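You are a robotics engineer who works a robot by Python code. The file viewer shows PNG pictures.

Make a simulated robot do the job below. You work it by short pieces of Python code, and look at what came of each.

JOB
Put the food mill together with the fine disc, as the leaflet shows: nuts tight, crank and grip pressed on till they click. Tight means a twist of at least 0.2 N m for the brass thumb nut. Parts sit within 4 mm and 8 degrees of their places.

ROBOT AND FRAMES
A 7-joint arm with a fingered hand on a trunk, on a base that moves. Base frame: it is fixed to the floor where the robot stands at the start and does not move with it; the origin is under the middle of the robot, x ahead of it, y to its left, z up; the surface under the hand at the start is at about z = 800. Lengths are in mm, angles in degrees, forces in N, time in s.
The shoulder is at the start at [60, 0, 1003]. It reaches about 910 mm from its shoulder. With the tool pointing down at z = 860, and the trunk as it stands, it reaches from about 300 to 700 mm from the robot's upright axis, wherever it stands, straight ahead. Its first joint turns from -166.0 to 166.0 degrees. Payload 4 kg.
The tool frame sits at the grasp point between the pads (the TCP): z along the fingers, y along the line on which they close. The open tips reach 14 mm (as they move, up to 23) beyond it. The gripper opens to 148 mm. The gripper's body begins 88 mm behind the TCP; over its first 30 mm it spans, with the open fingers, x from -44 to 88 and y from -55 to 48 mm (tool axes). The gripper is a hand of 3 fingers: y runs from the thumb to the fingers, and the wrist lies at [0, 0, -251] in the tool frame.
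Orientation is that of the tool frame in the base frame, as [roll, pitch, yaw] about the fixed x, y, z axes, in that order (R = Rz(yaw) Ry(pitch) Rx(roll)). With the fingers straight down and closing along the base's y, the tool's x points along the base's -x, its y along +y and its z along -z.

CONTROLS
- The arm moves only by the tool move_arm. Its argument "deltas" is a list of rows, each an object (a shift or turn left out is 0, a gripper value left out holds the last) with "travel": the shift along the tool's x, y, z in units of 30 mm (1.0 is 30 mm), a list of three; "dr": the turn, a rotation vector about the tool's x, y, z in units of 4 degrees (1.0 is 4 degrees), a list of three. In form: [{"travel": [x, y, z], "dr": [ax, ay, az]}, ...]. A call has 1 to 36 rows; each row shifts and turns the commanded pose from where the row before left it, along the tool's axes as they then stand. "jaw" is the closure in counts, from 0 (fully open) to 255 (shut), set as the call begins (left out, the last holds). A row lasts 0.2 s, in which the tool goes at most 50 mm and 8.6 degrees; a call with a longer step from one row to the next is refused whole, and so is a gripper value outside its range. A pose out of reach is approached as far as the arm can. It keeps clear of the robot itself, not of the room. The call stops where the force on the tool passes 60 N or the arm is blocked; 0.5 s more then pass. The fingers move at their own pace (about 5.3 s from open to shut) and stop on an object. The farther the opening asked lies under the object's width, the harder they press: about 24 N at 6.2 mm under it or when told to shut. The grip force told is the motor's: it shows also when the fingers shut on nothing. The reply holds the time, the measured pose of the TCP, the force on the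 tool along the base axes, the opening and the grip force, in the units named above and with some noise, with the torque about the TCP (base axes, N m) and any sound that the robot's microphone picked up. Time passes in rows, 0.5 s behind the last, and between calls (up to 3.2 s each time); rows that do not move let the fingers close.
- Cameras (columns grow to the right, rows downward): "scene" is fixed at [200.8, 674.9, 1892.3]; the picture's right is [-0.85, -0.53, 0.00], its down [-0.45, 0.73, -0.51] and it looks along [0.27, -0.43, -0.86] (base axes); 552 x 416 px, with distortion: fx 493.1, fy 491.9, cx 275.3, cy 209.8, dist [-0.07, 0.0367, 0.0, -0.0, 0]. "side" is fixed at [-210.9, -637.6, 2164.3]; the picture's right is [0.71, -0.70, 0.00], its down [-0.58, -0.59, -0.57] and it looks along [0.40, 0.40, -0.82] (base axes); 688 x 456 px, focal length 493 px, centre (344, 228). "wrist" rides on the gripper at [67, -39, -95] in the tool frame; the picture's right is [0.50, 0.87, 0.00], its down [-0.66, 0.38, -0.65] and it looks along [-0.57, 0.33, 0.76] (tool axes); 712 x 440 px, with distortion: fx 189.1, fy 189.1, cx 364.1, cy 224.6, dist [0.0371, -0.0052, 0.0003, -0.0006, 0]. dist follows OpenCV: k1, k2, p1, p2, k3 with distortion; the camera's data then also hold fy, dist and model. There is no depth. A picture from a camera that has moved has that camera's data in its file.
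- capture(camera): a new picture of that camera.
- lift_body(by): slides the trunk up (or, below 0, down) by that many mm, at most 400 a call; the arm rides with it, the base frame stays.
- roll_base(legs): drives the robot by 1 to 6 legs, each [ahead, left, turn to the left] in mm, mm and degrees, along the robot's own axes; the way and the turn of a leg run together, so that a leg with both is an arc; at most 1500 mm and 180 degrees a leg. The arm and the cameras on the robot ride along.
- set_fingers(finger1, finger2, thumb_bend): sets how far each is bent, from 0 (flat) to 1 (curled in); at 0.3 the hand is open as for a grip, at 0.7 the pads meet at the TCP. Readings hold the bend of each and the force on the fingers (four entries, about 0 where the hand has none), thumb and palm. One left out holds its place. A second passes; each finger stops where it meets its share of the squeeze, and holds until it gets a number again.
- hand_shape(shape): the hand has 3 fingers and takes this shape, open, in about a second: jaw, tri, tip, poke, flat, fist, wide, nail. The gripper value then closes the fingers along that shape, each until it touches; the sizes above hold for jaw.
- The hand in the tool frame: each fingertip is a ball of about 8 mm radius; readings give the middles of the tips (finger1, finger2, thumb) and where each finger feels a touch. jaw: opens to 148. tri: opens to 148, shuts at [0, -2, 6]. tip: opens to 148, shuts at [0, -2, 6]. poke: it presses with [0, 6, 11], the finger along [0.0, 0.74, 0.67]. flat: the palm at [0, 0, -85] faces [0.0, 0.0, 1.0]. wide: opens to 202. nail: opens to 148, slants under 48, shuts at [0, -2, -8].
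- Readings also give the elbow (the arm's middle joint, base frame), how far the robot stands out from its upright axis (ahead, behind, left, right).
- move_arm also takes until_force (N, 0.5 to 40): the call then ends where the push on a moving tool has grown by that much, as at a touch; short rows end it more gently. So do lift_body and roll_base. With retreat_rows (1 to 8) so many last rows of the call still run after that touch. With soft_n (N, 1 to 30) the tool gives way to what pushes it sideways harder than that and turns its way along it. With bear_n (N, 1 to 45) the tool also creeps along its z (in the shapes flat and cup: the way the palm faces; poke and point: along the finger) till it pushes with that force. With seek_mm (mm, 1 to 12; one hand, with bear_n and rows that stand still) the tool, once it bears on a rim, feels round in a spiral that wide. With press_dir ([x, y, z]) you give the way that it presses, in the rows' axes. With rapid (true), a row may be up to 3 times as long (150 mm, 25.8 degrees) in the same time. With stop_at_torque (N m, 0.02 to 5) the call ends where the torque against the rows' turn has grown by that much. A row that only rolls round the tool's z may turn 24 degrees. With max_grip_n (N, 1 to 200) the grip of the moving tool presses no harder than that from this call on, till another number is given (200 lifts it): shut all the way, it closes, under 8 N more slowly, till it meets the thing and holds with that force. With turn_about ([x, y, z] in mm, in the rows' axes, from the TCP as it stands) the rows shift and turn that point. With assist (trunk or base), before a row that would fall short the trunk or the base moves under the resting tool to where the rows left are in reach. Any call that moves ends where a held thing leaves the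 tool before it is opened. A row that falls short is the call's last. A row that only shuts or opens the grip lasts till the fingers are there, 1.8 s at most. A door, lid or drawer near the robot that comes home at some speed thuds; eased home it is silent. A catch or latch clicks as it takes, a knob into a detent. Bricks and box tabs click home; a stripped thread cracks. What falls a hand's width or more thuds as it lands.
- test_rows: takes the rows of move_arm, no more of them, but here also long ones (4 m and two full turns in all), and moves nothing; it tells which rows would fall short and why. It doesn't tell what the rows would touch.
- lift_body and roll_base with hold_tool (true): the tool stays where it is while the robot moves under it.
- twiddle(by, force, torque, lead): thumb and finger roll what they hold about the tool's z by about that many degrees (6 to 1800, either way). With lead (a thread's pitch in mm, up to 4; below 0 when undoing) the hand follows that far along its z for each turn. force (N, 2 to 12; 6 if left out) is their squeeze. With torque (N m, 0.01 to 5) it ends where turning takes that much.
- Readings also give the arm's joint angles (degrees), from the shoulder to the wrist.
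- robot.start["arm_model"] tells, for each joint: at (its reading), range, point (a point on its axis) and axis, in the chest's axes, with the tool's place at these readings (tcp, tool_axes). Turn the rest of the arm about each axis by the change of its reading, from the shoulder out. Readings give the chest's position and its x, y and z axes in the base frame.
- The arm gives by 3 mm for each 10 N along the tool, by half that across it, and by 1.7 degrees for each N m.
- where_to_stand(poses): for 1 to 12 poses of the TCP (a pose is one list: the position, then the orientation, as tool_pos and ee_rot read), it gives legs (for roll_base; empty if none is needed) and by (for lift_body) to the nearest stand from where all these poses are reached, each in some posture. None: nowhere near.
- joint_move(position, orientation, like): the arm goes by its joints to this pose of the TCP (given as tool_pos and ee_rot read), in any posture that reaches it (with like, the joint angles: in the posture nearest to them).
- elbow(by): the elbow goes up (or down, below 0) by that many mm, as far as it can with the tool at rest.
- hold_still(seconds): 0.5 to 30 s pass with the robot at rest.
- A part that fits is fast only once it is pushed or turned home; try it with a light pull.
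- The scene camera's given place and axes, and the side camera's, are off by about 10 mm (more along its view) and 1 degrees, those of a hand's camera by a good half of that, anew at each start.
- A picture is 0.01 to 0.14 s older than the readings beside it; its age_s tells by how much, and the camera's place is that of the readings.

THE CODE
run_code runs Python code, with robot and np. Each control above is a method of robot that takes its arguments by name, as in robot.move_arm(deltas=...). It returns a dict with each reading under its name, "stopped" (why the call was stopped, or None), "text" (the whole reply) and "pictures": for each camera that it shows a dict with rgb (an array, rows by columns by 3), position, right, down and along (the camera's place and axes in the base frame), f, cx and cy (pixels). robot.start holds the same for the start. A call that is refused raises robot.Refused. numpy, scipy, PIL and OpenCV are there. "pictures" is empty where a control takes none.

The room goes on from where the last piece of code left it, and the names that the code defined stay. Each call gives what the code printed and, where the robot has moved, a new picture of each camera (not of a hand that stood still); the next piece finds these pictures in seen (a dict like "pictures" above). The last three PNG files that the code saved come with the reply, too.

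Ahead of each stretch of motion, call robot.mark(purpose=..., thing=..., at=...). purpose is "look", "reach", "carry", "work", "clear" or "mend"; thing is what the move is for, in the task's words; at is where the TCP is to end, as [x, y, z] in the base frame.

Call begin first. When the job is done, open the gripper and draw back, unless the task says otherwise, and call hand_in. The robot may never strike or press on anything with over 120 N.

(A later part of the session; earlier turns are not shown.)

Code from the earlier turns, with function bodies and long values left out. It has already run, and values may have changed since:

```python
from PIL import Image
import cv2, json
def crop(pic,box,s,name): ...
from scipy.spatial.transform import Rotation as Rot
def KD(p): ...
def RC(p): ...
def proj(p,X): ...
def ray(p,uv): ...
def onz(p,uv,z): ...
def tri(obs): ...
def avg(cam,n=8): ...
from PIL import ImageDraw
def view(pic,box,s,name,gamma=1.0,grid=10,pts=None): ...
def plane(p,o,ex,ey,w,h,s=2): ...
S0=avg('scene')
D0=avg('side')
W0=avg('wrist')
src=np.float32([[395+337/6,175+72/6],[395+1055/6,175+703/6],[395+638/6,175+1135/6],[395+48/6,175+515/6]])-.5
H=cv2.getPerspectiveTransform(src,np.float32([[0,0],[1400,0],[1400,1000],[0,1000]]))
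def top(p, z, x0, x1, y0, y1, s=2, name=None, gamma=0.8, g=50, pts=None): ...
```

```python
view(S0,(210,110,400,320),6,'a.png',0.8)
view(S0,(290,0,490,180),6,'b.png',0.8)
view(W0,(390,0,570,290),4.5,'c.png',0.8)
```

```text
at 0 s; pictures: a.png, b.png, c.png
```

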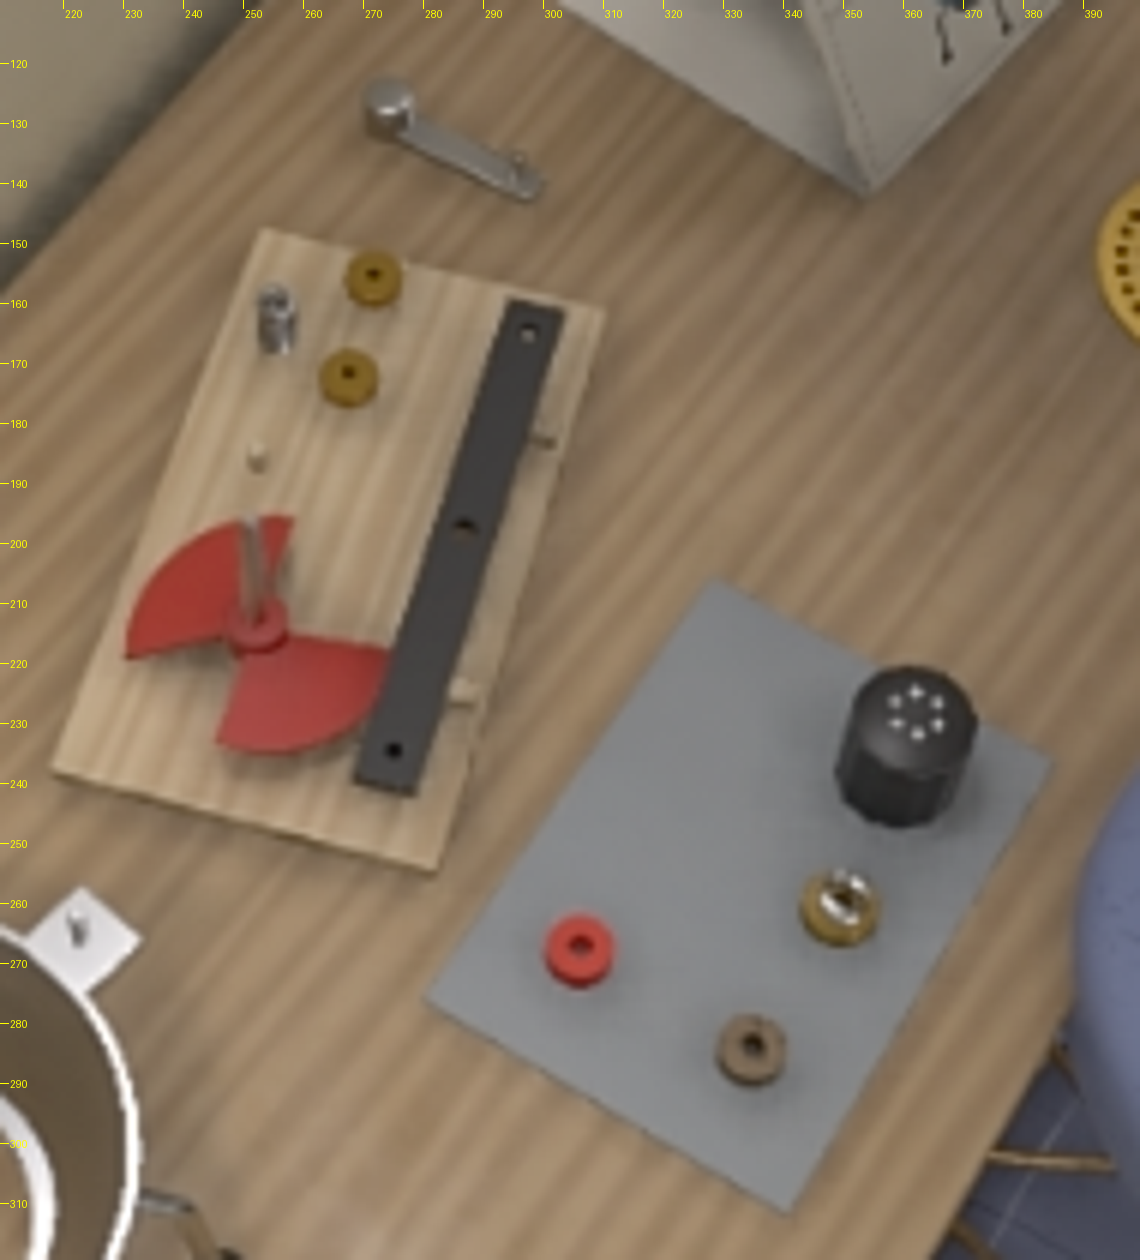

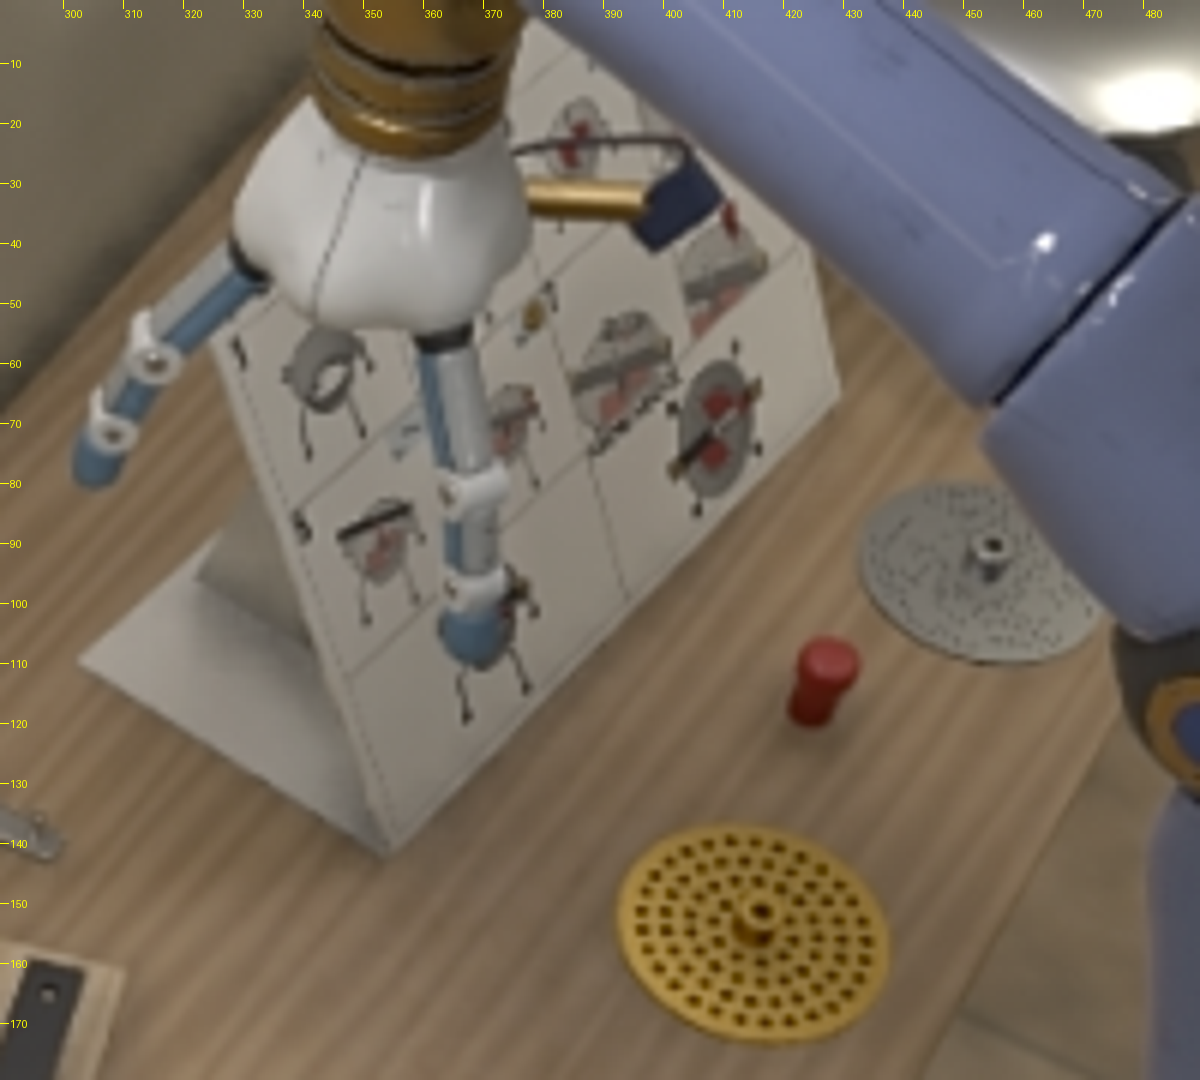

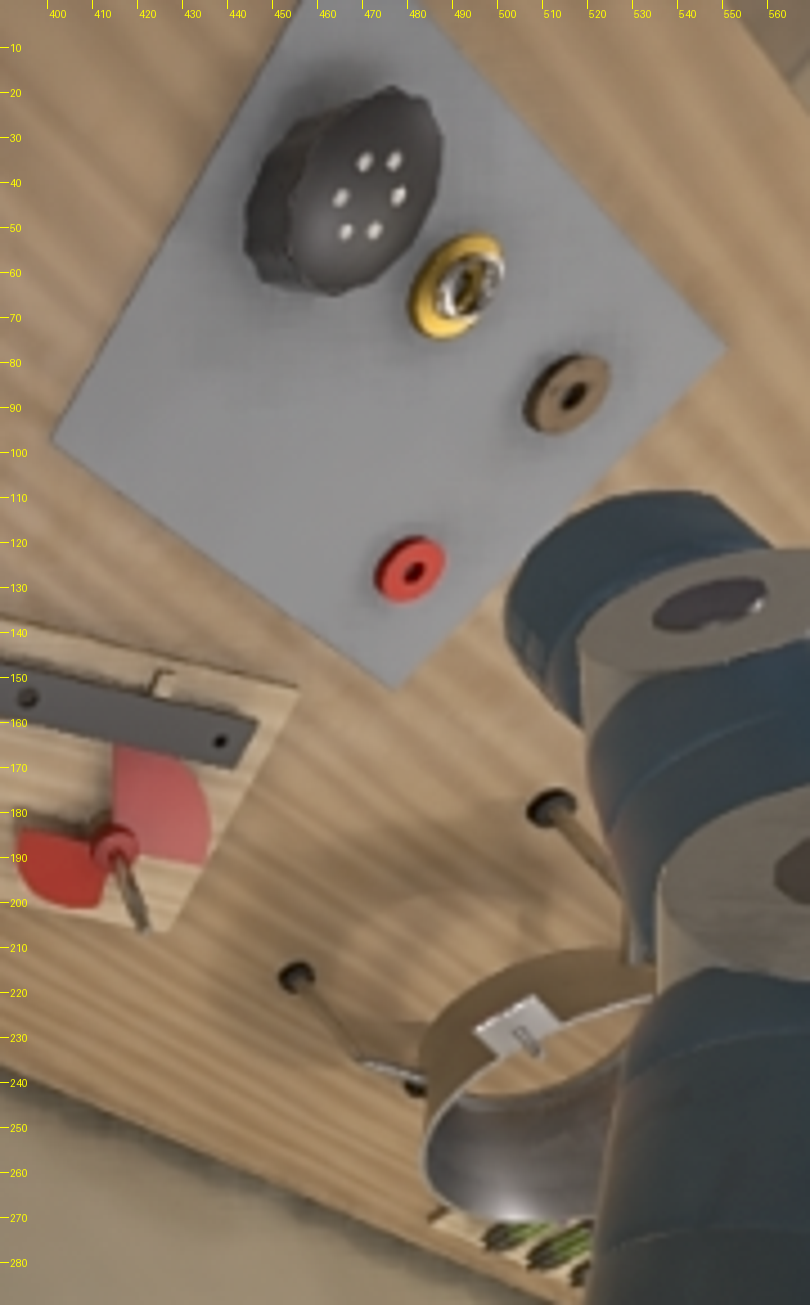

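```python
from scipy.optimize import least_squares
def Rof(r): return Rot.from_euler('xyz',r['ee_rot'],degrees=True).as_matrix()
def px(x,y,box,s): return (box[0]+x/s-.5,box[1]+y/s-.5)
V={'S':dict(S0,kind='S'),'D':dict(D0,kind='D'),'W0':dict(W0,kind='W')}
OBS=[]
def add(v,box,s,sig=.4,**k):
    for n,(x,y) in k.items():
        OBS[:]=[o for o in OBS if not(o[0]==v and o[1]==n)]
        OBS.append((v,n,np.array(px(x,y,box,s)),sig))
add('S',(210,110),6,bA=(606,310),bB=(437,868),bC=(50,768),bD=(261,228),nut1=(373,273),nut2=(348,373),h1=(529,332),h2=(464,526),h3=(394,750),mA=(716,574),mB=(423,997),mC=(789,1216),mD=(1054,762),red=(581,944),brn=(753,1044),cap=(917,712),shaft=(250,520),crk=(388,97),spr=(275,296))
add('D',(265,150),8,bA=(977,592),bB=(368,335),bD=(1143,315),nut1=(1043,372),nut2=(919,330),h1=(936,482),h2=(700,380),h3=(473,284),mA=(631,624),mB=(248,308),mD=(333,869),red=(247,408),brn=(107,517),cap=(349,646),shaft=(620,68),crk=(1294,428),spr=(1000,258))
add('W0',(280,110),7.5,bA=(438,108),bB=(1324,323),bC=(1105,730),bD=(378,584),nut1=(452,468),nut2=(615,490),h1=(528,258),h2=(871,339),h3=(1192,410),shaft=(1065,722),crk=(136,460),spr=(541,597))
add('W0',(390,0),4.5,mA=(51,438),mB=(394,691),mC=(728,348),red=(414,572),brn=(573,395),cap=(370,196),e1a=(474,1030),e1b=(532,994),ft1=(552,808),ft2=(297,977),st1=(537,1053))
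add('S',(120,245),8,e1a=(829,100),e1b=(910,172),ft1=(1012,626),st1=(821,143))
add('S',(290,0),6,yh=(761,911),gh=(993,545),grip=(829,659))
add('D',(345,275),8,yh=(289,235),gh=(888,773),grip=(652,414))
add('D',(40,0),5,ft2=(1353,733),ft3=(1041,695)); add('S',(120,245),8,ft3=(571,1070))
add('S',(290,0),6,1.0,f2_0=(97,462),f1_0=(472,637))
add('D',(265,150),8,1.0,th_0=(1011,140),f2_0=(588,58))
FIX={}
def fixtips(r,tag):
    R=Rof(r)
    for n,t in zip(('f1','f2','th'),r['fingertips']): FIX[n+'_'+tag]=(np.array(r['tool_pos'])+R@t,np.array([1.5,1.5,2.]))
fixtips(robot.start,'0')
for n in FIX: print(n,FIX[n][0],proj(S0,FIX[n][0]),proj(D0,FIX[n][0]),proj(W0,FIX[n][0]))
view(D0,(320,90,410,180),10,'a.png',.7,pts=proj(D0,[FIX[n][0] for n in FIX]))
```

```text
f1_0 [ 395.69    9.9  1189.12] [[371.47  97.57]] [[335.17 161.68]] [[501.36 151.56]]
f2_0 [ 538.09    9.1  1189.18] [[307.65  69.47]] [[372.38 134.81]] [[363.63 282.28]]
th_0 [ 467.29 -113.   1188.6 ] [[366.24  47.48]] [[387.67 172.45]] [[228.79 152.26]]
at 0 s; pictures: a.png
```

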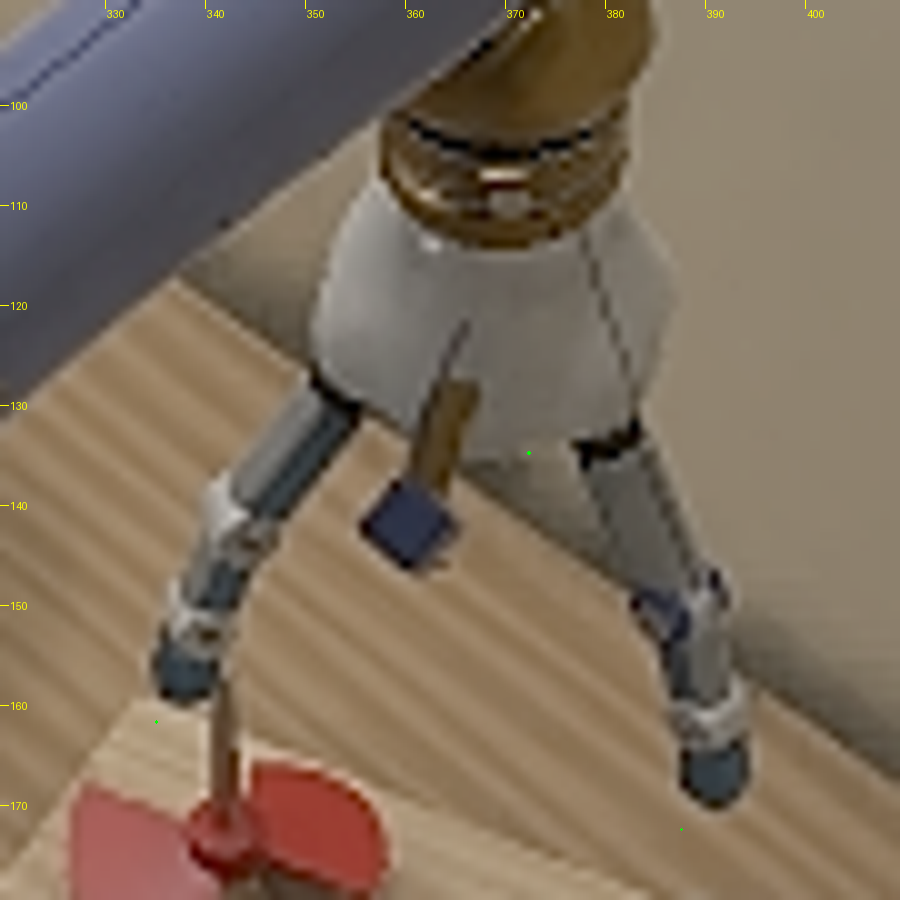

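```python
OBS[:]=[o for o in OBS if not(o[0]=='D' and o[1] in('f2_0','th_0'))]
add('D',(320,90),10,.7,f1_0=(185,674),th_0=(715,775))
add('W0',(0,0),1,2.5,f1_0=(521,127),th_0=(224,127)); add('W0',(0,0),1,1.,f2_0=(370.5,279))
ZP={'mA':(801.5,3),'mB':(801.5,3),'mC':(801.5,3),'mD':(801.5,3)}
SAMEZ=[['mA','mB','mC','mD'],['bA','bB','bC','bD'],['nut1','nut2'],['h1','h2','h3'],['yh','gh'],['ft1','ft2','ft3'],['e1a','e1b']]
CAL={'S':np.zeros(6),'D':np.zeros(6),'W':np.zeros(6)}
def corr(p,c):
    q=dict(p); R=RC(p)
    U,_,Vt=np.linalg.svd(R); R=U@Vt
    q['position']=p['position']+R.T@c[:3]
    R2=Rot.from_rotvec(np.radians(c[3:])).as_matrix()@R
    q['right'],q['down'],q['along']=R2; return q
PV={}; PT={}
def C(v):
    if isinstance(v,str): return corr(V[v],CAL[V[v]['kind']]+PV.get(v,0))
    k={552:'S',688:'D',712:'W'}[v['rgb'].shape[1]]
    return corr(v,CAL[k])
def BA(verbose=True):
    from collections import Counter
    cnt=Counter(o[1] for o in OBS)
    names=[n for n in cnt if cnt[n]>1 or n in FIX]
    wv=[v for v in V if V[v]['kind']=='W']
    X0=[FIX[n][0] if n in FIX else tri([(C(o[0]),o[2]) for o in OBS if o[1]==n])[0] for n in names]
    x0=np.concatenate([CAL['S'],CAL['D'],CAL['W'],np.zeros(6*len(wv)),np.ravel(X0)])
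    ix={n:i for i,n in enumerate(names)}
    byv={v:[o for o in OBS if o[0]==v and o[1] in ix] for v in V}
    def un(x):
        return {'S':x[:6],'D':x[6:12],'W':x[12:18]},{v:x[18+6*i:24+6*i] for i,v in enumerate(wv)},x[18+6*len(wv):].reshape(-1,3)
    def f(x):
        cal,pv,X=un(x); r=[]
        for v,os_ in byv.items():
            if not os_: continue
            p=corr(V[v],cal[V[v]['kind']]+pv.get(v,0))
            r.append(((proj(p,X[[ix[o[1]] for o in os_]])-np.array([o[2] for o in os_]))/np.array([[o[3]] for o in os_])).ravel())
        r+= [cal['S']/[8,8,15,.8,.8,.8],cal['D']/[8,8,15,.8,.8,.8],cal['W']/[5,5,9,.5,.5,.5]]
        r+= [pv[v]/[.3,.3,.3,.06,.06,.06] for v in wv]
        r+= [(X[ix[n]]-FIX[n][0])/FIX[n][1] for n in FIX if n in ix]
        r+= [[(X[ix[n],2]-z)/s] for n,(z,s) in ZP.items() if n in ix]
        for g in SAMEZ:
            z=X[[ix[n] for n in g if n in ix],2]
            if len(z): r.append((z-z.mean())/.3)
        return np.concatenate(r)
    s=least_squares(f,x0,loss='soft_l1',f_scale=2)
    cal,pv,X=un(s.x); CAL.update(cal); PV.update(pv)
    sd=un(np.sqrt(np.diag(np.linalg.inv(s.jac.T@s.jac))))
    for n in names: PT[n]=X[ix[n]]
    print('cost',s.cost,len(s.fun)-len(s.x))
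    for k in cal: print(k,cal[k],sd[0][k])
    for n in names:
        if verbose is True or (verbose and n in verbose):
            print(n,PT[n].round(1),sd[2][ix[n]].round(1),' '.join('%s:%.1f'%(o[0],np.linalg.norm(proj(C(o[0]),PT[n])[0]-o[2])) for o in OBS if o[1]==n))
BA()
```

```text
cost 16.320288677597794 98
S [  1.51  -4.86 -21.43  -0.05  -0.33   1.11] [5.13 4.09 6.2  0.21 0.25 0.29]
D [-1.2   0.77 -4.58  0.57  0.37 -0.54] [5.61 5.47 7.15 0.22 0.23 0.28]
W [-3.59  7.03  9.33 -0.05  0.3  -0.11] [1.4  1.4  1.64 0.25 0.28 0.26]
bA [538.  -66.  807.8] [2.  1.9 1.9] S:0.1 D:0.2 W0:0.0
bB [451.5 217.4 807.8] [2.3 2.5 1.9] S:0.2 D:0.4 W0:0.1
bC [612.6 267.6 807.9] [2.7 2.8 1.9] S:0.1 W0:0.2
bD [698.2 -18.3 807.8] [2.4 2.3 1.9] S:0.0 D:0.1 W0:0.0
nut1 [634.  -15.3 823.1] [2.2 2.1 2.2] S:0.0 D:0.0 W0:0.1
nut2 [613.   38.  823.1] [2.1 2.1 2.2] S:0.1 D:0.1 W0:0.1
h1 [556.  -24.1 828.4] [2.  1.9 1.9] S:0.6 D:0.2 W0:0.4
h2 [524.2  82.6 828.5] [2.  2.1 1.9] S:0.4 D:0.3 W0:0.1
h3 [491.1 190.2 828.5] [2.2 2.4 1.8] S:0.2 D:0.3 W0:0.2
mA [426.6  28.4 802.1] [2.1 2.  1.4] S:0.3 D:0.1 W0:0.3
mB [427.  267.7 802.1] [2.5 2.7 1.4] S:0.1 D:0.2 W0:0.1
mC [257.8 268.1 802. ] [2.8 2.9 1.4] S:0.3 W0:0.1
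mD [259.   29.6 802. ] [2.5 2.5 1.4] S:0.1 D:0.2
red [382.8 218.  815.6] [2.4 2.5 2. ] S:0.1 D:0.2 W0:0.2
brn [302.9 217.8 815.3] [2.5 2.6 1.9] S:0.1 D:0.1 W0:0.1
cap [313.2  73.4 859.4] [2.1 2.1 1.8] S:0.0 D:0.2 W0:0.1
shaft [569.1 176.1 920.1] [2.  2.2 1.9] S:0.1 D:0.4 W0:0.2
crk [ 687.4 -110.7  820.1] [2.4 2.2 2.8] S:0.4 D:0.3 W0:0.3
spr [655.8  31.1 840.6] [2.2 2.1 2.5] S:0.3 D:0.1 W0:0.4
e1a [522.6 351.8 947.1] [2.5 2.9 1.7] W0:0.2 S:0.2
e1b [492.6 356.4 947. ] [2.5 2.9 1.7] W0:0.2 S:0.2
ft1 [429.4 410.  802.4] [3.  3.3 2.2] W0:0.1 S:0.1
ft2 [599.2 379.2 802.4] [3.2 3.4 2.3] W0:0.2 D:0.2
st1 [510.9 369.2 966.4] [2.5 2.9 1.8] W0:0.1 S:0.1
yh [ 303.4 -254.   818. ] [2.7 2.3 2.7] S:0.2 D:0.1
gh [ 299.7 -538.6  818. ] [3.6 3.1 2.7] S:0.2 D:0.1
grip [ 336.8 -399.6  836.4] [3.  2.6 2.8] S:0.2 D:0.2
ft3 [459.9 579.6 802.4] [3.7 4.  2.3] D:0.2 S:0.1
f2_0 [ 538.    10.1 1189.4] [1.3 1.2 1.5] S:0.4 W0:0.3
f1_0 [ 395.9    9.5 1187.4] [1.2 1.2 1.6] S:0.7 D:0.4 W0:2.1
th_0 [ 466.6 -113.5 1188.1] [1.3 1.2 1.6] D:0.4 W0:1.9
at 0 s; pictures: none, as the robot has not moved
```

```python
s=C('S');d=C('D');w=C('W0')
def circ(P):
    P=np.array(P)[:,:2];A=np.c_[2*P,np.ones(len(P))];c=np.linalg.lstsq(A,(P**2).sum(1),rcond=None)[0]
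    r=np.sqrt(c[2]+c[0]**2+c[1]**2);return c[:2],round(r,2),np.std(np.linalg.norm(P-c[:2],axis=1)).round(2)
rim=[(545,118),(129,520),(480,848),(897,460),(250,240),(800,710),(840,260),(280,790)]
print(circ([onz(s,px(x,y,(120,245),8),947) for x,y in rim]))
led=[(570,360),(342,570),(535,762),(762,545)]
ledo=[(570,325),(308,575),(530,784),(795,540)]
for z in (850,860,870,880,890): print(z,circ([onz(s,px(x,y,(120,245),8),z) for x,y in led]),circ([onz(s,px(x,y,(120,245),8),z) for x,y in ledo]))
print('studs',onz(s,px(825,177,(120,245),8),947),onz(s,px(182,782,(120,245),8),947),onz(s,px(162,755,(120,245),8),966))
print('ears',[onz(s,px(x,y,(120,245),8),947) for x,y in [(829,100),(910,172),(92,782),(171,872)]])
print('disc',circ([onz(d,px(x,y,(345,275),8),804) for x,y in [(860,607),(695,775),(905,980),(1072,815)]]))
top(w,828,440,720,-150,280,3.4,'a.png',g=20)
top(s,828,440,720,-150,280,3.4,'b.png',g=20)
top(d,828,440,720,-150,280,3.4,'c.png',g=20)
print('leaflet',[onz(d,uv,800) for uv in src[2:]])
print(tri([(d,src[0]),(s,px(185,272,(290,0),6))]))
```

```text
(array([529.61, 479.74]), np.float64(98.51), np.float64(0.41))
850 (array([538.46, 474.9 ]), np.float64(58.4), np.float64(0.07)) (array([539.95, 473.12]), np.float64(67.29), np.float64(0.56))
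860 (array([535.24, 476.82]), np.float64(57.85), np.float64(0.07)) (array([536.72, 475.06]), np.float64(66.66), np.float64(0.55))
870 (array([532.02, 478.75]), np.float64(57.3), np.float64(0.07)) (array([533.48, 477.  ]), np.float64(66.03), np.float64(0.55))
880 (array([528.8 , 480.68]), np.float64(56.76), np.float64(0.06)) (array([530.25, 478.95]), np.float64(65.4), np.float64(0.54))
890 (array([525.58, 482.61]), np.float64(56.21), np.float64(0.06)) (array([527.01, 480.89]), np.float64(64.76), np.float64(0.54))
studs [510.54 370.34 947.  ] [548.24 589.98 947.  ] [549.68 589.31 966.  ]
ears [array([522.86, 351.34, 947.  ]), array([492.41, 356.78, 947.  ]), array([566.85, 602.26, 947.  ]), array([536.09, 608.63, 947.  ])]
disc (array([ 299.43, -539.28]), np.float64(64.98), np.float64(0.17))
leaflet [array([ 413.23, -613.89,  800.  ]), array([ 471.5 , -195.45,  800.  ])]
(array([ 620.09, -218.14, 1066.3 ]), [array([ 0.5, -0.5]), array([0.5, 0.7])])
at 0 s; pictures: a.png, b.png, c.png
```

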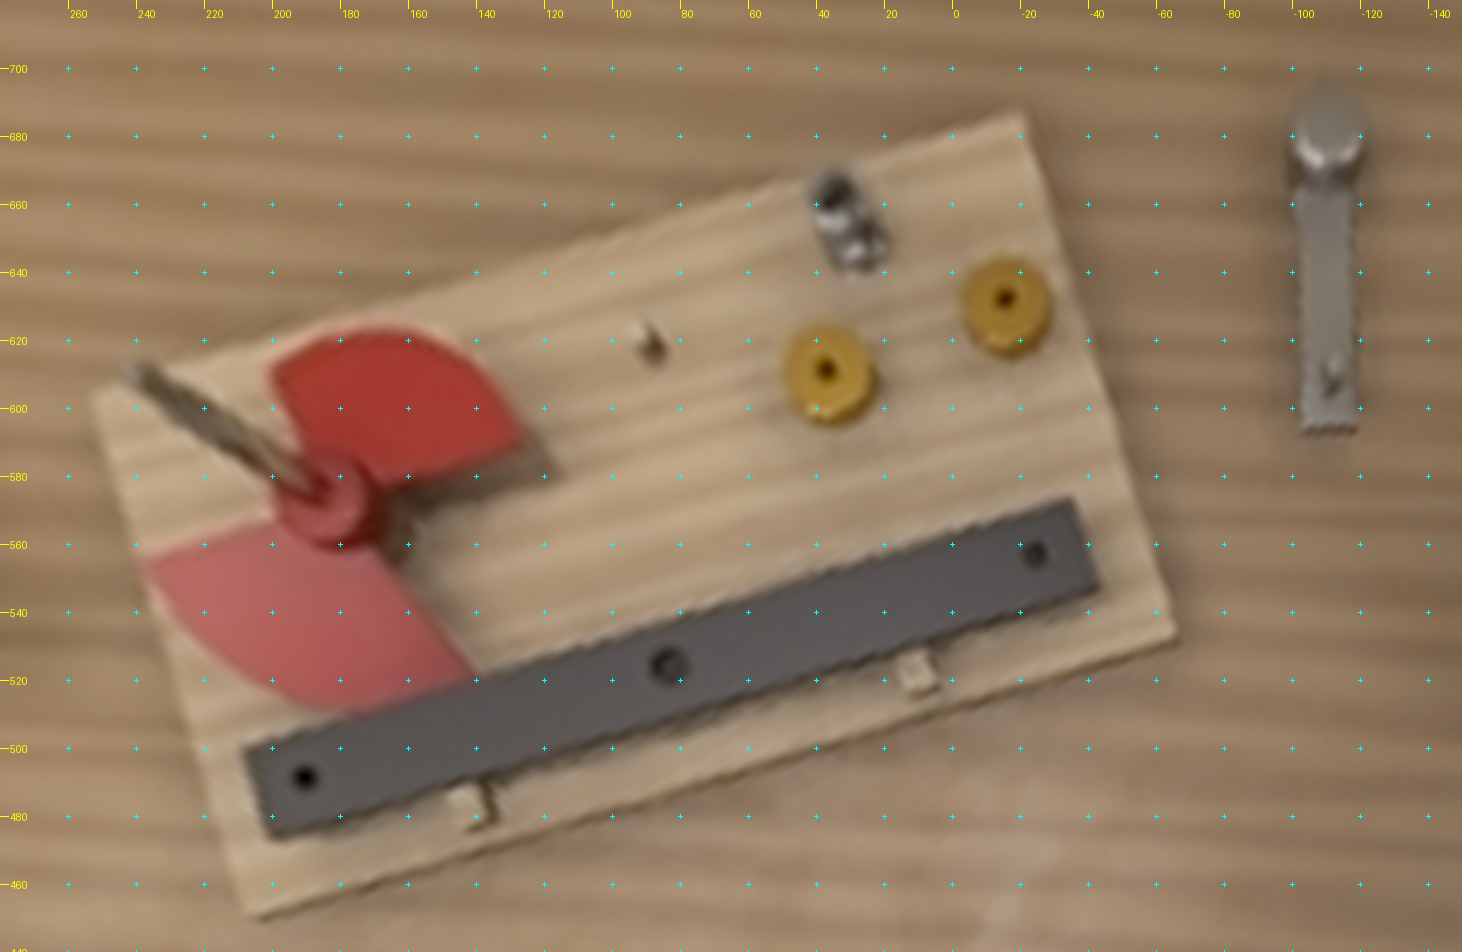

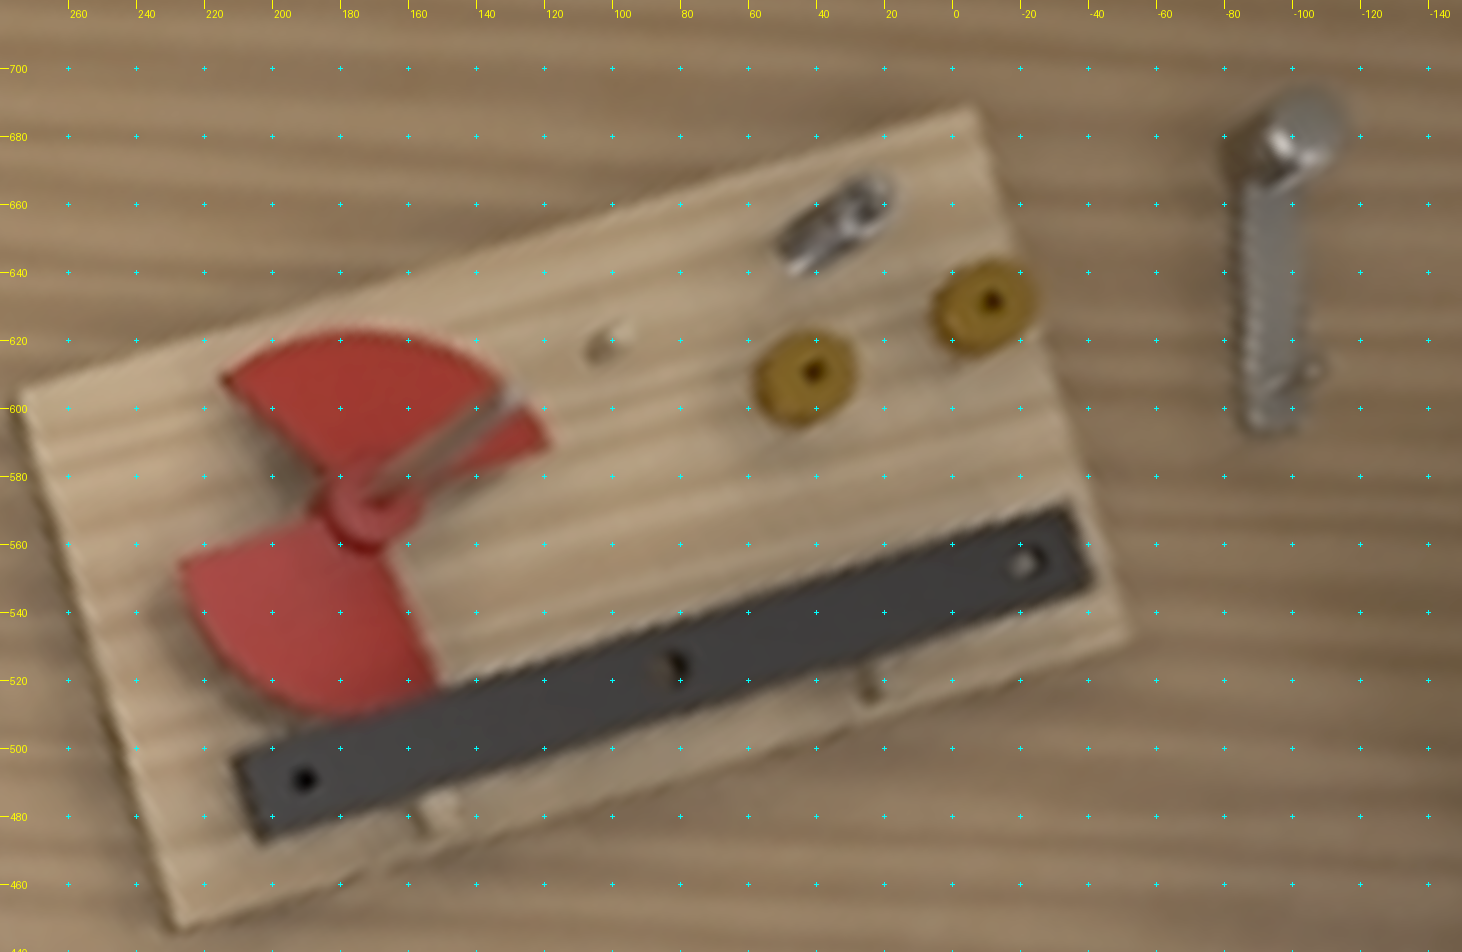

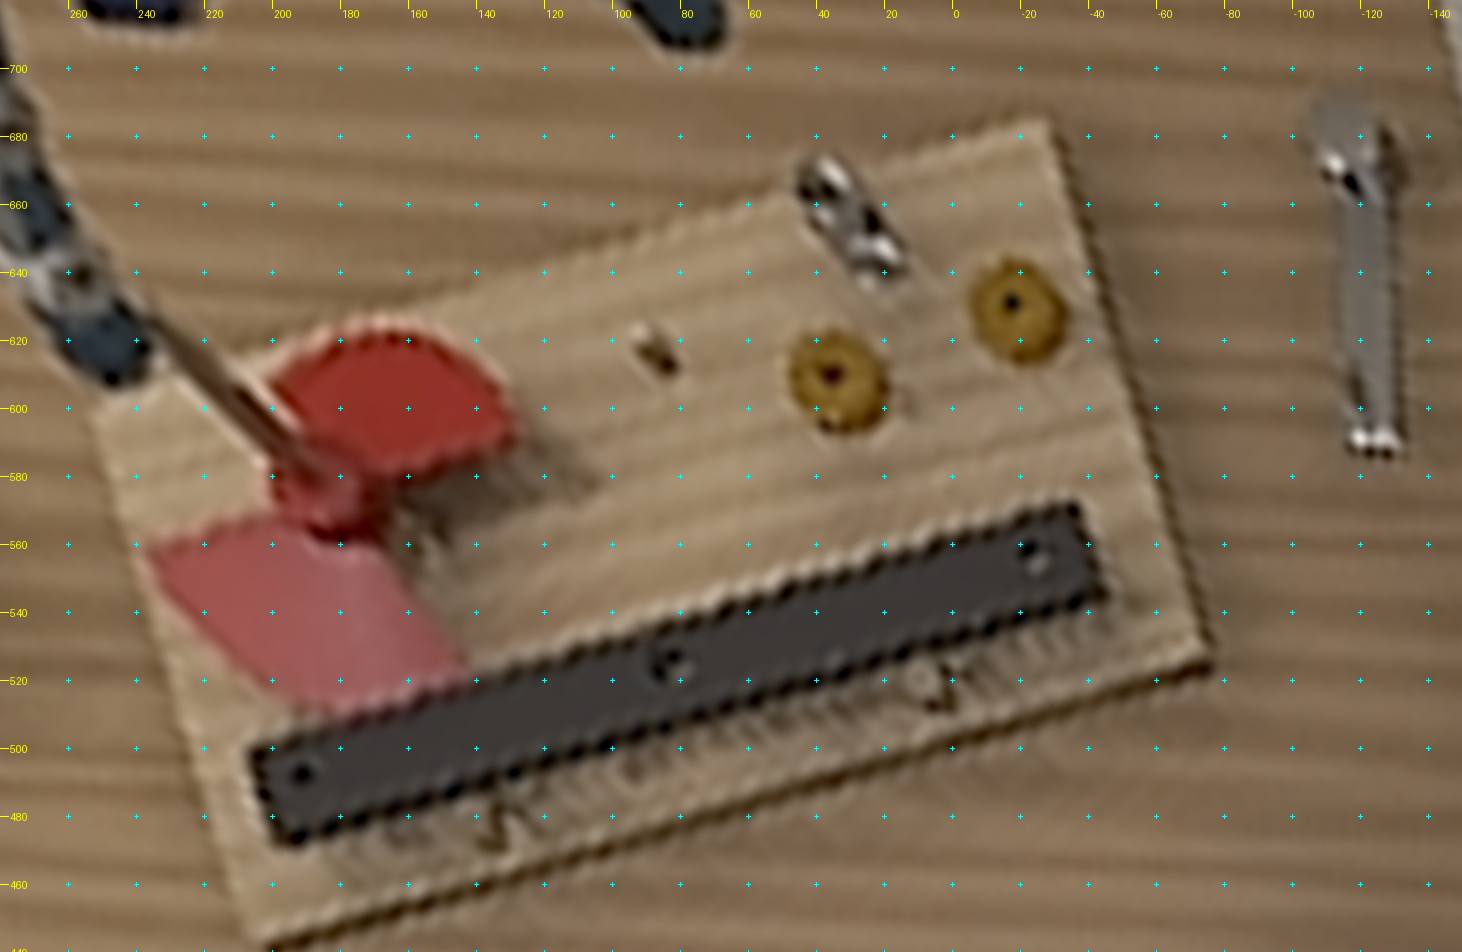

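```python
from scipy.spatial.transform import Slerp
R0=np.diag([-1.,1,-1])
def Rz(psi): return Rot.from_euler('z',psi,degrees=True).as_matrix()@R0
def psi_of(r): M=Rof(r)@R0; return np.degrees(np.arctan2(M[1,0],M[0,0]))
last=robot.start
def show(r,keys=('clock','tool_pos','ee_rot','ft_force','ft_torque','opening','grasp_force','finger forces','fingertips','joint angles')):
    print(r['text'])
def rows_for(way,R1=None,step=38,blend=60,p0=None,Ra=None,rot=(0,1),ease=True,rstep=7.5):
    p0=np.array(last['tool_pos'],float) if p0 is None else np.array(p0,float)
    Ra=Rof(last) if Ra is None else Ra
    R1=Ra if R1 is None else R1
    W=[p0]+[np.array(q,float) for q in way]; pts=[W[0]]
    for i in range(1,len(W)-1):
        a,b,c=W[i-1:i+2]; la,lc=np.linalg.norm(b-a),np.linalg.norm(c-b)
        A=b+(a-b)/la*min(blend,la*.5); B=b+(c-b)/lc*min(blend,lc*.5)
        pts+=[(1-t)**2*A+2*t*(1-t)*b+t*t*B for t in np.linspace(0,1,12)]
    pts.append(W[-1]); pts=np.array(pts)
    L=np.r_[0,np.cumsum(np.linalg.norm(np.diff(pts,axis=0),axis=1)+1e-9)]
    rv=Rot.from_matrix(Ra.T@R1).as_rotvec()
    for n in range(1,200):
        vv=np.minimum(np.minimum(np.arange(1,n+1),np.arange(n,0,-1)),3 if ease else 1).astype(float)
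        u=np.r_[0,np.cumsum(vv)]/vv.sum()
        ur=np.clip((u-rot[0])/(rot[1]-rot[0]),0,1)
        if np.diff(u).max()*L[-1]<=step+1e-6 and np.diff(ur).max()*np.degrees(np.linalg.norm(rv))<=rstep: break
    Pp=np.stack([np.interp(u*L[-1],L,pts[:,k]) for k in range(3)],1)
    Rs=[Ra@Rot.from_rotvec(rv*t).as_matrix() for t in ur]
    return [{'travel':(Rs[i].T@(Pp[i+1]-Pp[i])/30).tolist(),'dr':(np.degrees(rv)*(ur[i+1]-ur[i])/4).tolist()} for i in range(n)]
def brief(r):
    print('t',r['clock'],'pos',r['tool_pos'],'rot',r['ee_rot'],'F',r['ft_force'],'T',r['ft_torque'],'open',r['opening'],'g',r['grasp_force'],'ff',r['finger forces'],'stop',r['stopped'])
    known=('clock','tool_pos','ee_rot','ft_force','ft_torque','opening','grasp_force','finger forces','shape','bend','elbow','stands out','chest','robot x','trunk')
    print('   ',' | '.join(l for l in r['text'].split('\n') if not l.startswith(known)))
def do(fn,**k):
    global last
    r=fn(**k); last=r; brief(r); return r
def go(way,R1=None,step=38,blend=60,rot=(0,1),ease=True,still=0,**k):
    rows=rows_for(way,R1,step,blend,rot=rot,ease=ease)+[{}]*still
    return do(robot.move_arm,deltas=rows,**k)
def J(op): return int(round(255*(1-op/148)))
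def snap(name,n=6):
    V[name]=dict(avg('wrist',n),kind='W'); return V[name]
rows=rows_for([[330,-440,1040],[299.5,-539,960]],Rz(-20))
print(len(rows),robot.test_rows(deltas=rows)['text'])
def pose(p,psi): return list(map(float,p))+Rot.from_matrix(Rz(psi)).as_euler('xyz',degrees=True).tolist()
for ps in ([[530,480,890],[530,480,1090],[548,590,970],[656,31,840],[634,-15,825]],[[530,480,1050],[548,590,970],[687,-110,820],[337,-400,835]],[[530,480,1050],[687,-110,820],[337,-400,835]]):
    print(robot.where_to_stand(poses=[pose(p,0) for p in ps])['text'])
view(D0,(120,230,390,456),5,'a.png',.6,20)
```

```text
18 every row is in reach
fingertips at the last pose, as now bent (base frame): [[247.0, -476.0, 954.0], [381.0, -525.0, 954.0], [272.0, -616.0, 954.0]]
legs: [[150.0, 225.0, 0.0]]
by: 100.0
legs: [[225.0, 225.0, 0.0]]
by: 100.0
legs: [[75.0, 75.0, 0.0]]
by: 100.0
at 0 s; pictures: scene, wrist, side, a.png
```

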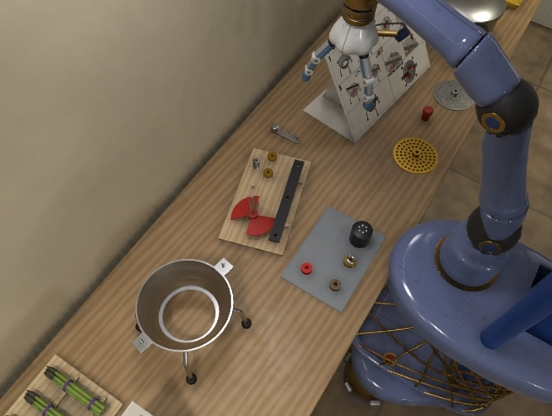

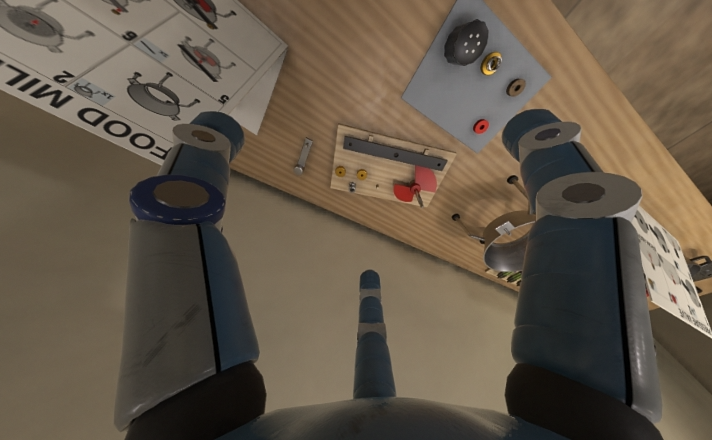

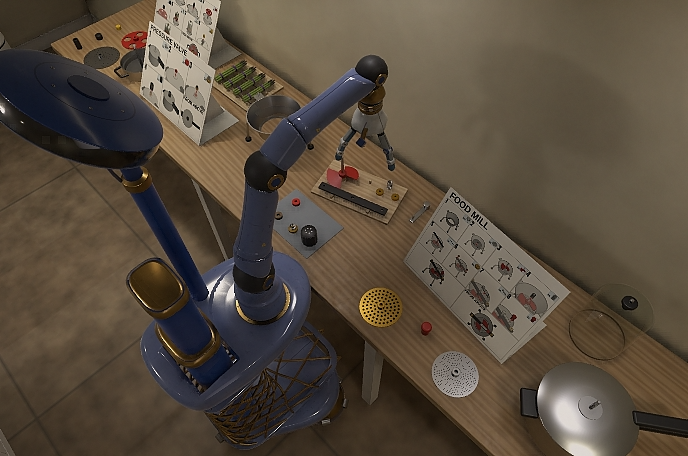

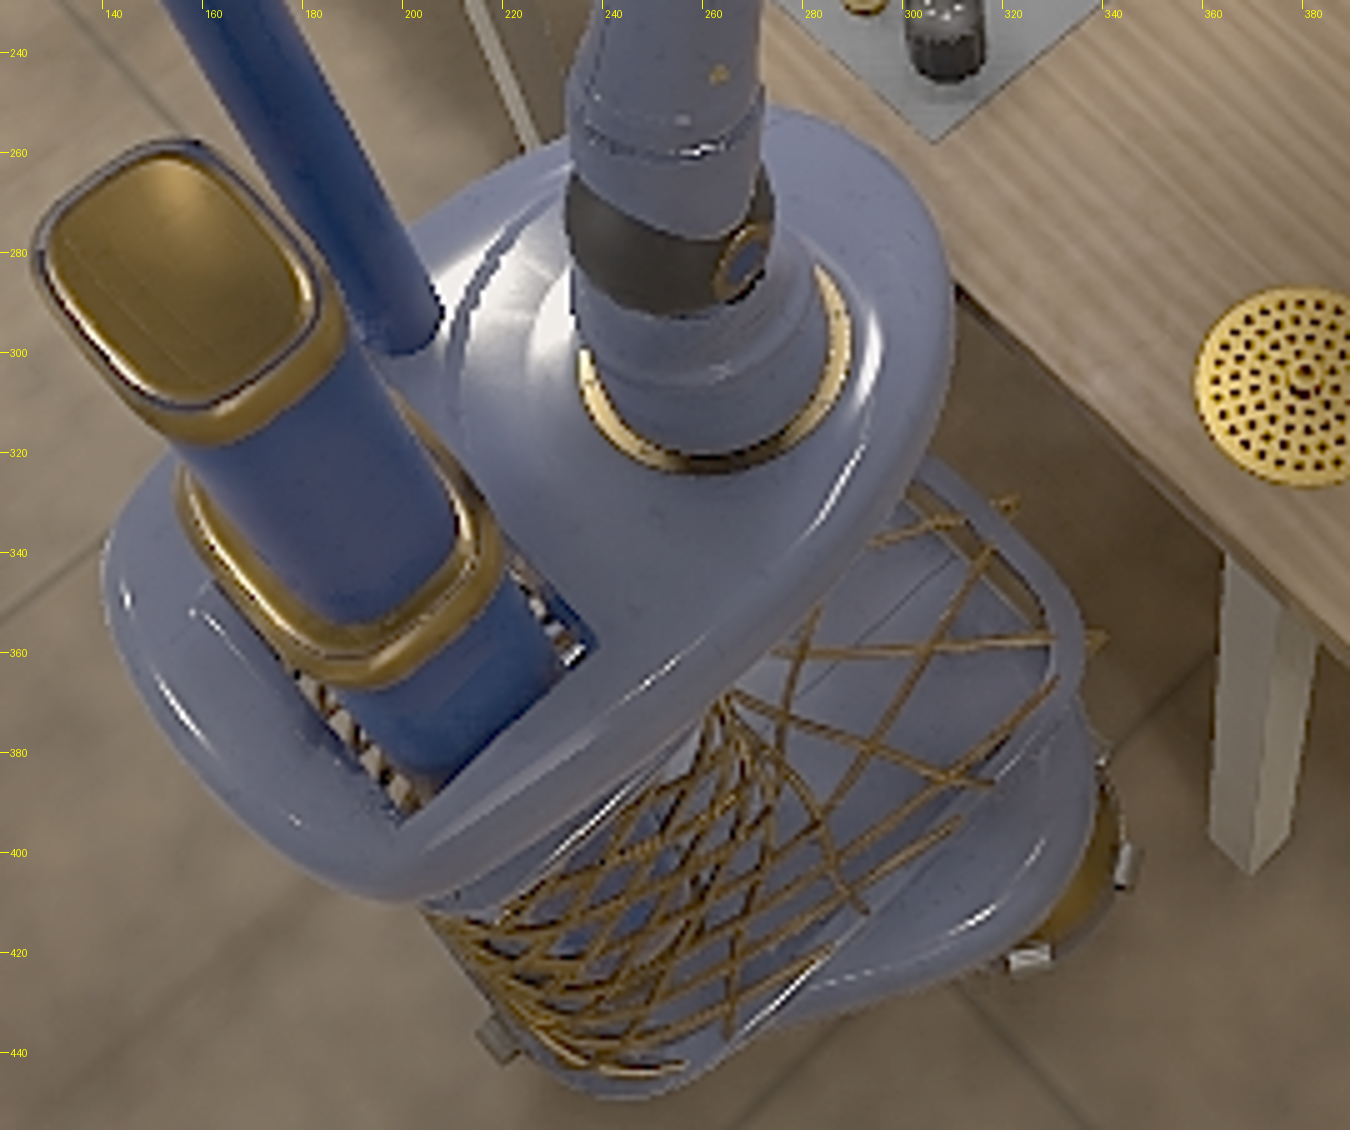

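```python
print('leg1',onz(d,px(1253,875,(120,230),5),0),onz(d,px(1210,835,(120,230),5),0),onz(d,px(1292,835,(120,230),5),0))
def onx(p,uv,x):
    dd=ray(p,uv); return p['position']+dd*(x-p['position'][0])/dd[0]
xl=onz(d,px(1253,875,(120,230),5),0)[0]
print('leg2',onx(d,px(475,0,(120,230),5),xl),onx(d,px(540,150,(120,230),5),xl))
print('edge',onz(d,px(1100,410,(120,230),5),800))
print('wheel',onz(d,px(1128,865,(120,230),5),60),onz(s,(347,386),60))
robot.mark(purpose='reach',thing='fine disc',at=[299.5,-539,819])
r=go([[330,-440,1060],[299.5,-539,990]],Rz(-20),step=42,jaw=J(110))
snap('W1'); V['S1']=dict(avg('scene'),kind='S'); V['D1']=dict(avg('side'),kind='D'); r1=r
view(V['W1'],(0,0,712,440),2,'a.png',.7,50)
```

```text
leg1 [ 239.81 -308.53    0.  ] [ 237.97 -259.28    0.  ] [ 287.88 -309.27    0.  ]
leg2 [239.81 685.64 299.13] [239.81 675.74  39.94]
edge [ 204.69 -178.75  800.  ]
wheel [ 159.6  -238.49   60.  ] [143.21 227.22  60.  ]
t 3.7 pos [298.5, -537.4, 991.7] rot [179.7, 0.2, 160.1] F [0.5, 1.1, 0.3] T [-0.01, 0.01, 0.0] open 109.5 g 0.2 ff [0.0, 0.0, 0.0, 0.0, 0.0, 0.0] stop None
    fingertips: [[53.8, 31.0, 6.5], [-54.0, 31.1, 6.4], [0.3, -62.5, 6.2]] | joint angles: [52.9, 48.0, -33.3, 46.5, 24.4, 90.8, -146.5] | joints allow a turn about the tool's z of: [330.0, -30.0]
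at 4 s; pictures: scene, wrist, side, a.png
```

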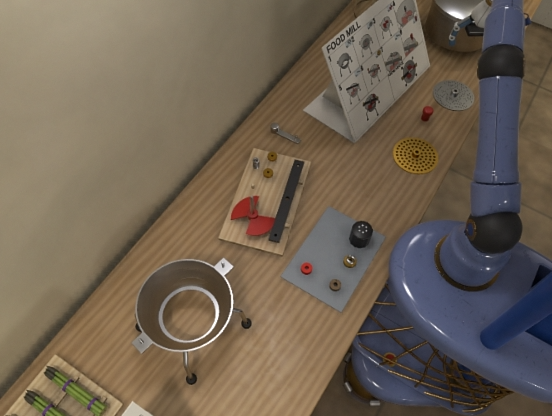

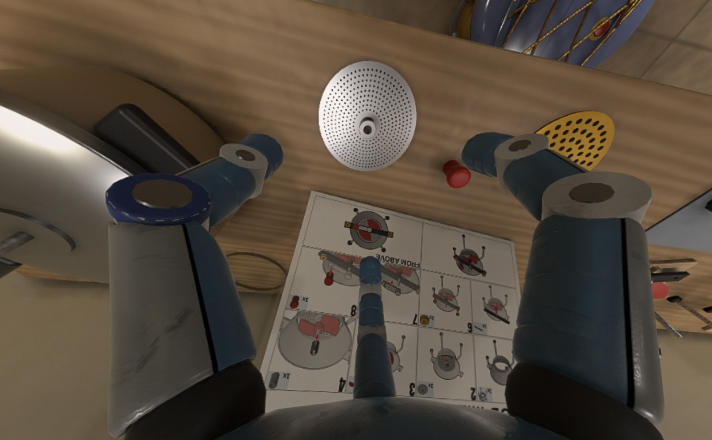

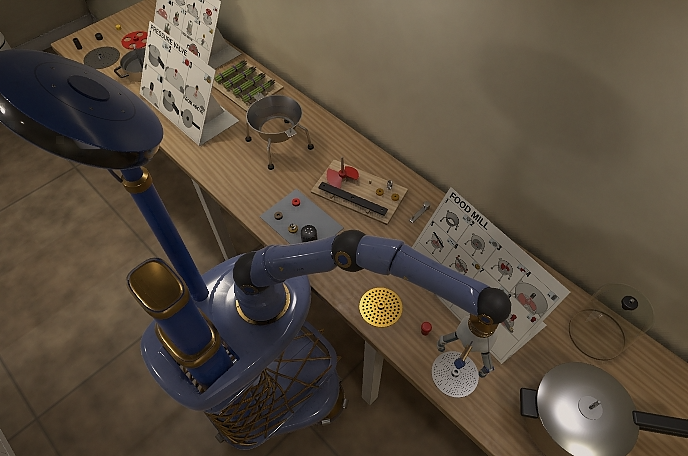

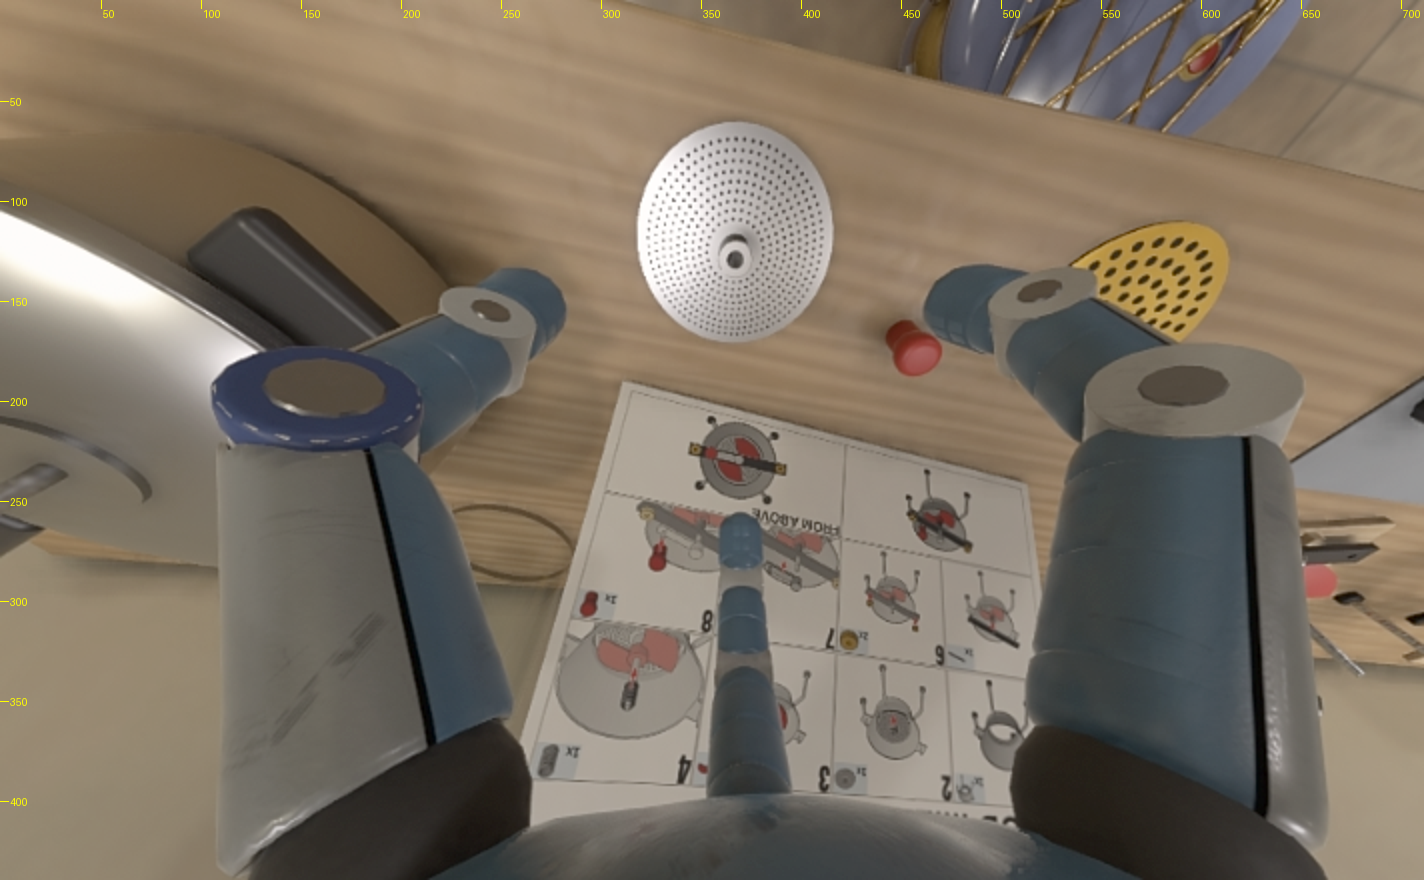

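```python
view(V['W1'],(255,180,535,420),5,'a.png',.7,0).rotate(180).save('a.png')
view(V['W1'],(300,50,530,260),6,'b.png',.9,10,pts=proj(C('W1'),[PT['gh'],PT['grip']]))
view(V['D1'],(230,85,370,230),8.5,'c.png',.8,10)
```

```text
at 4 s; pictures: a.png, b.png, c.png
```

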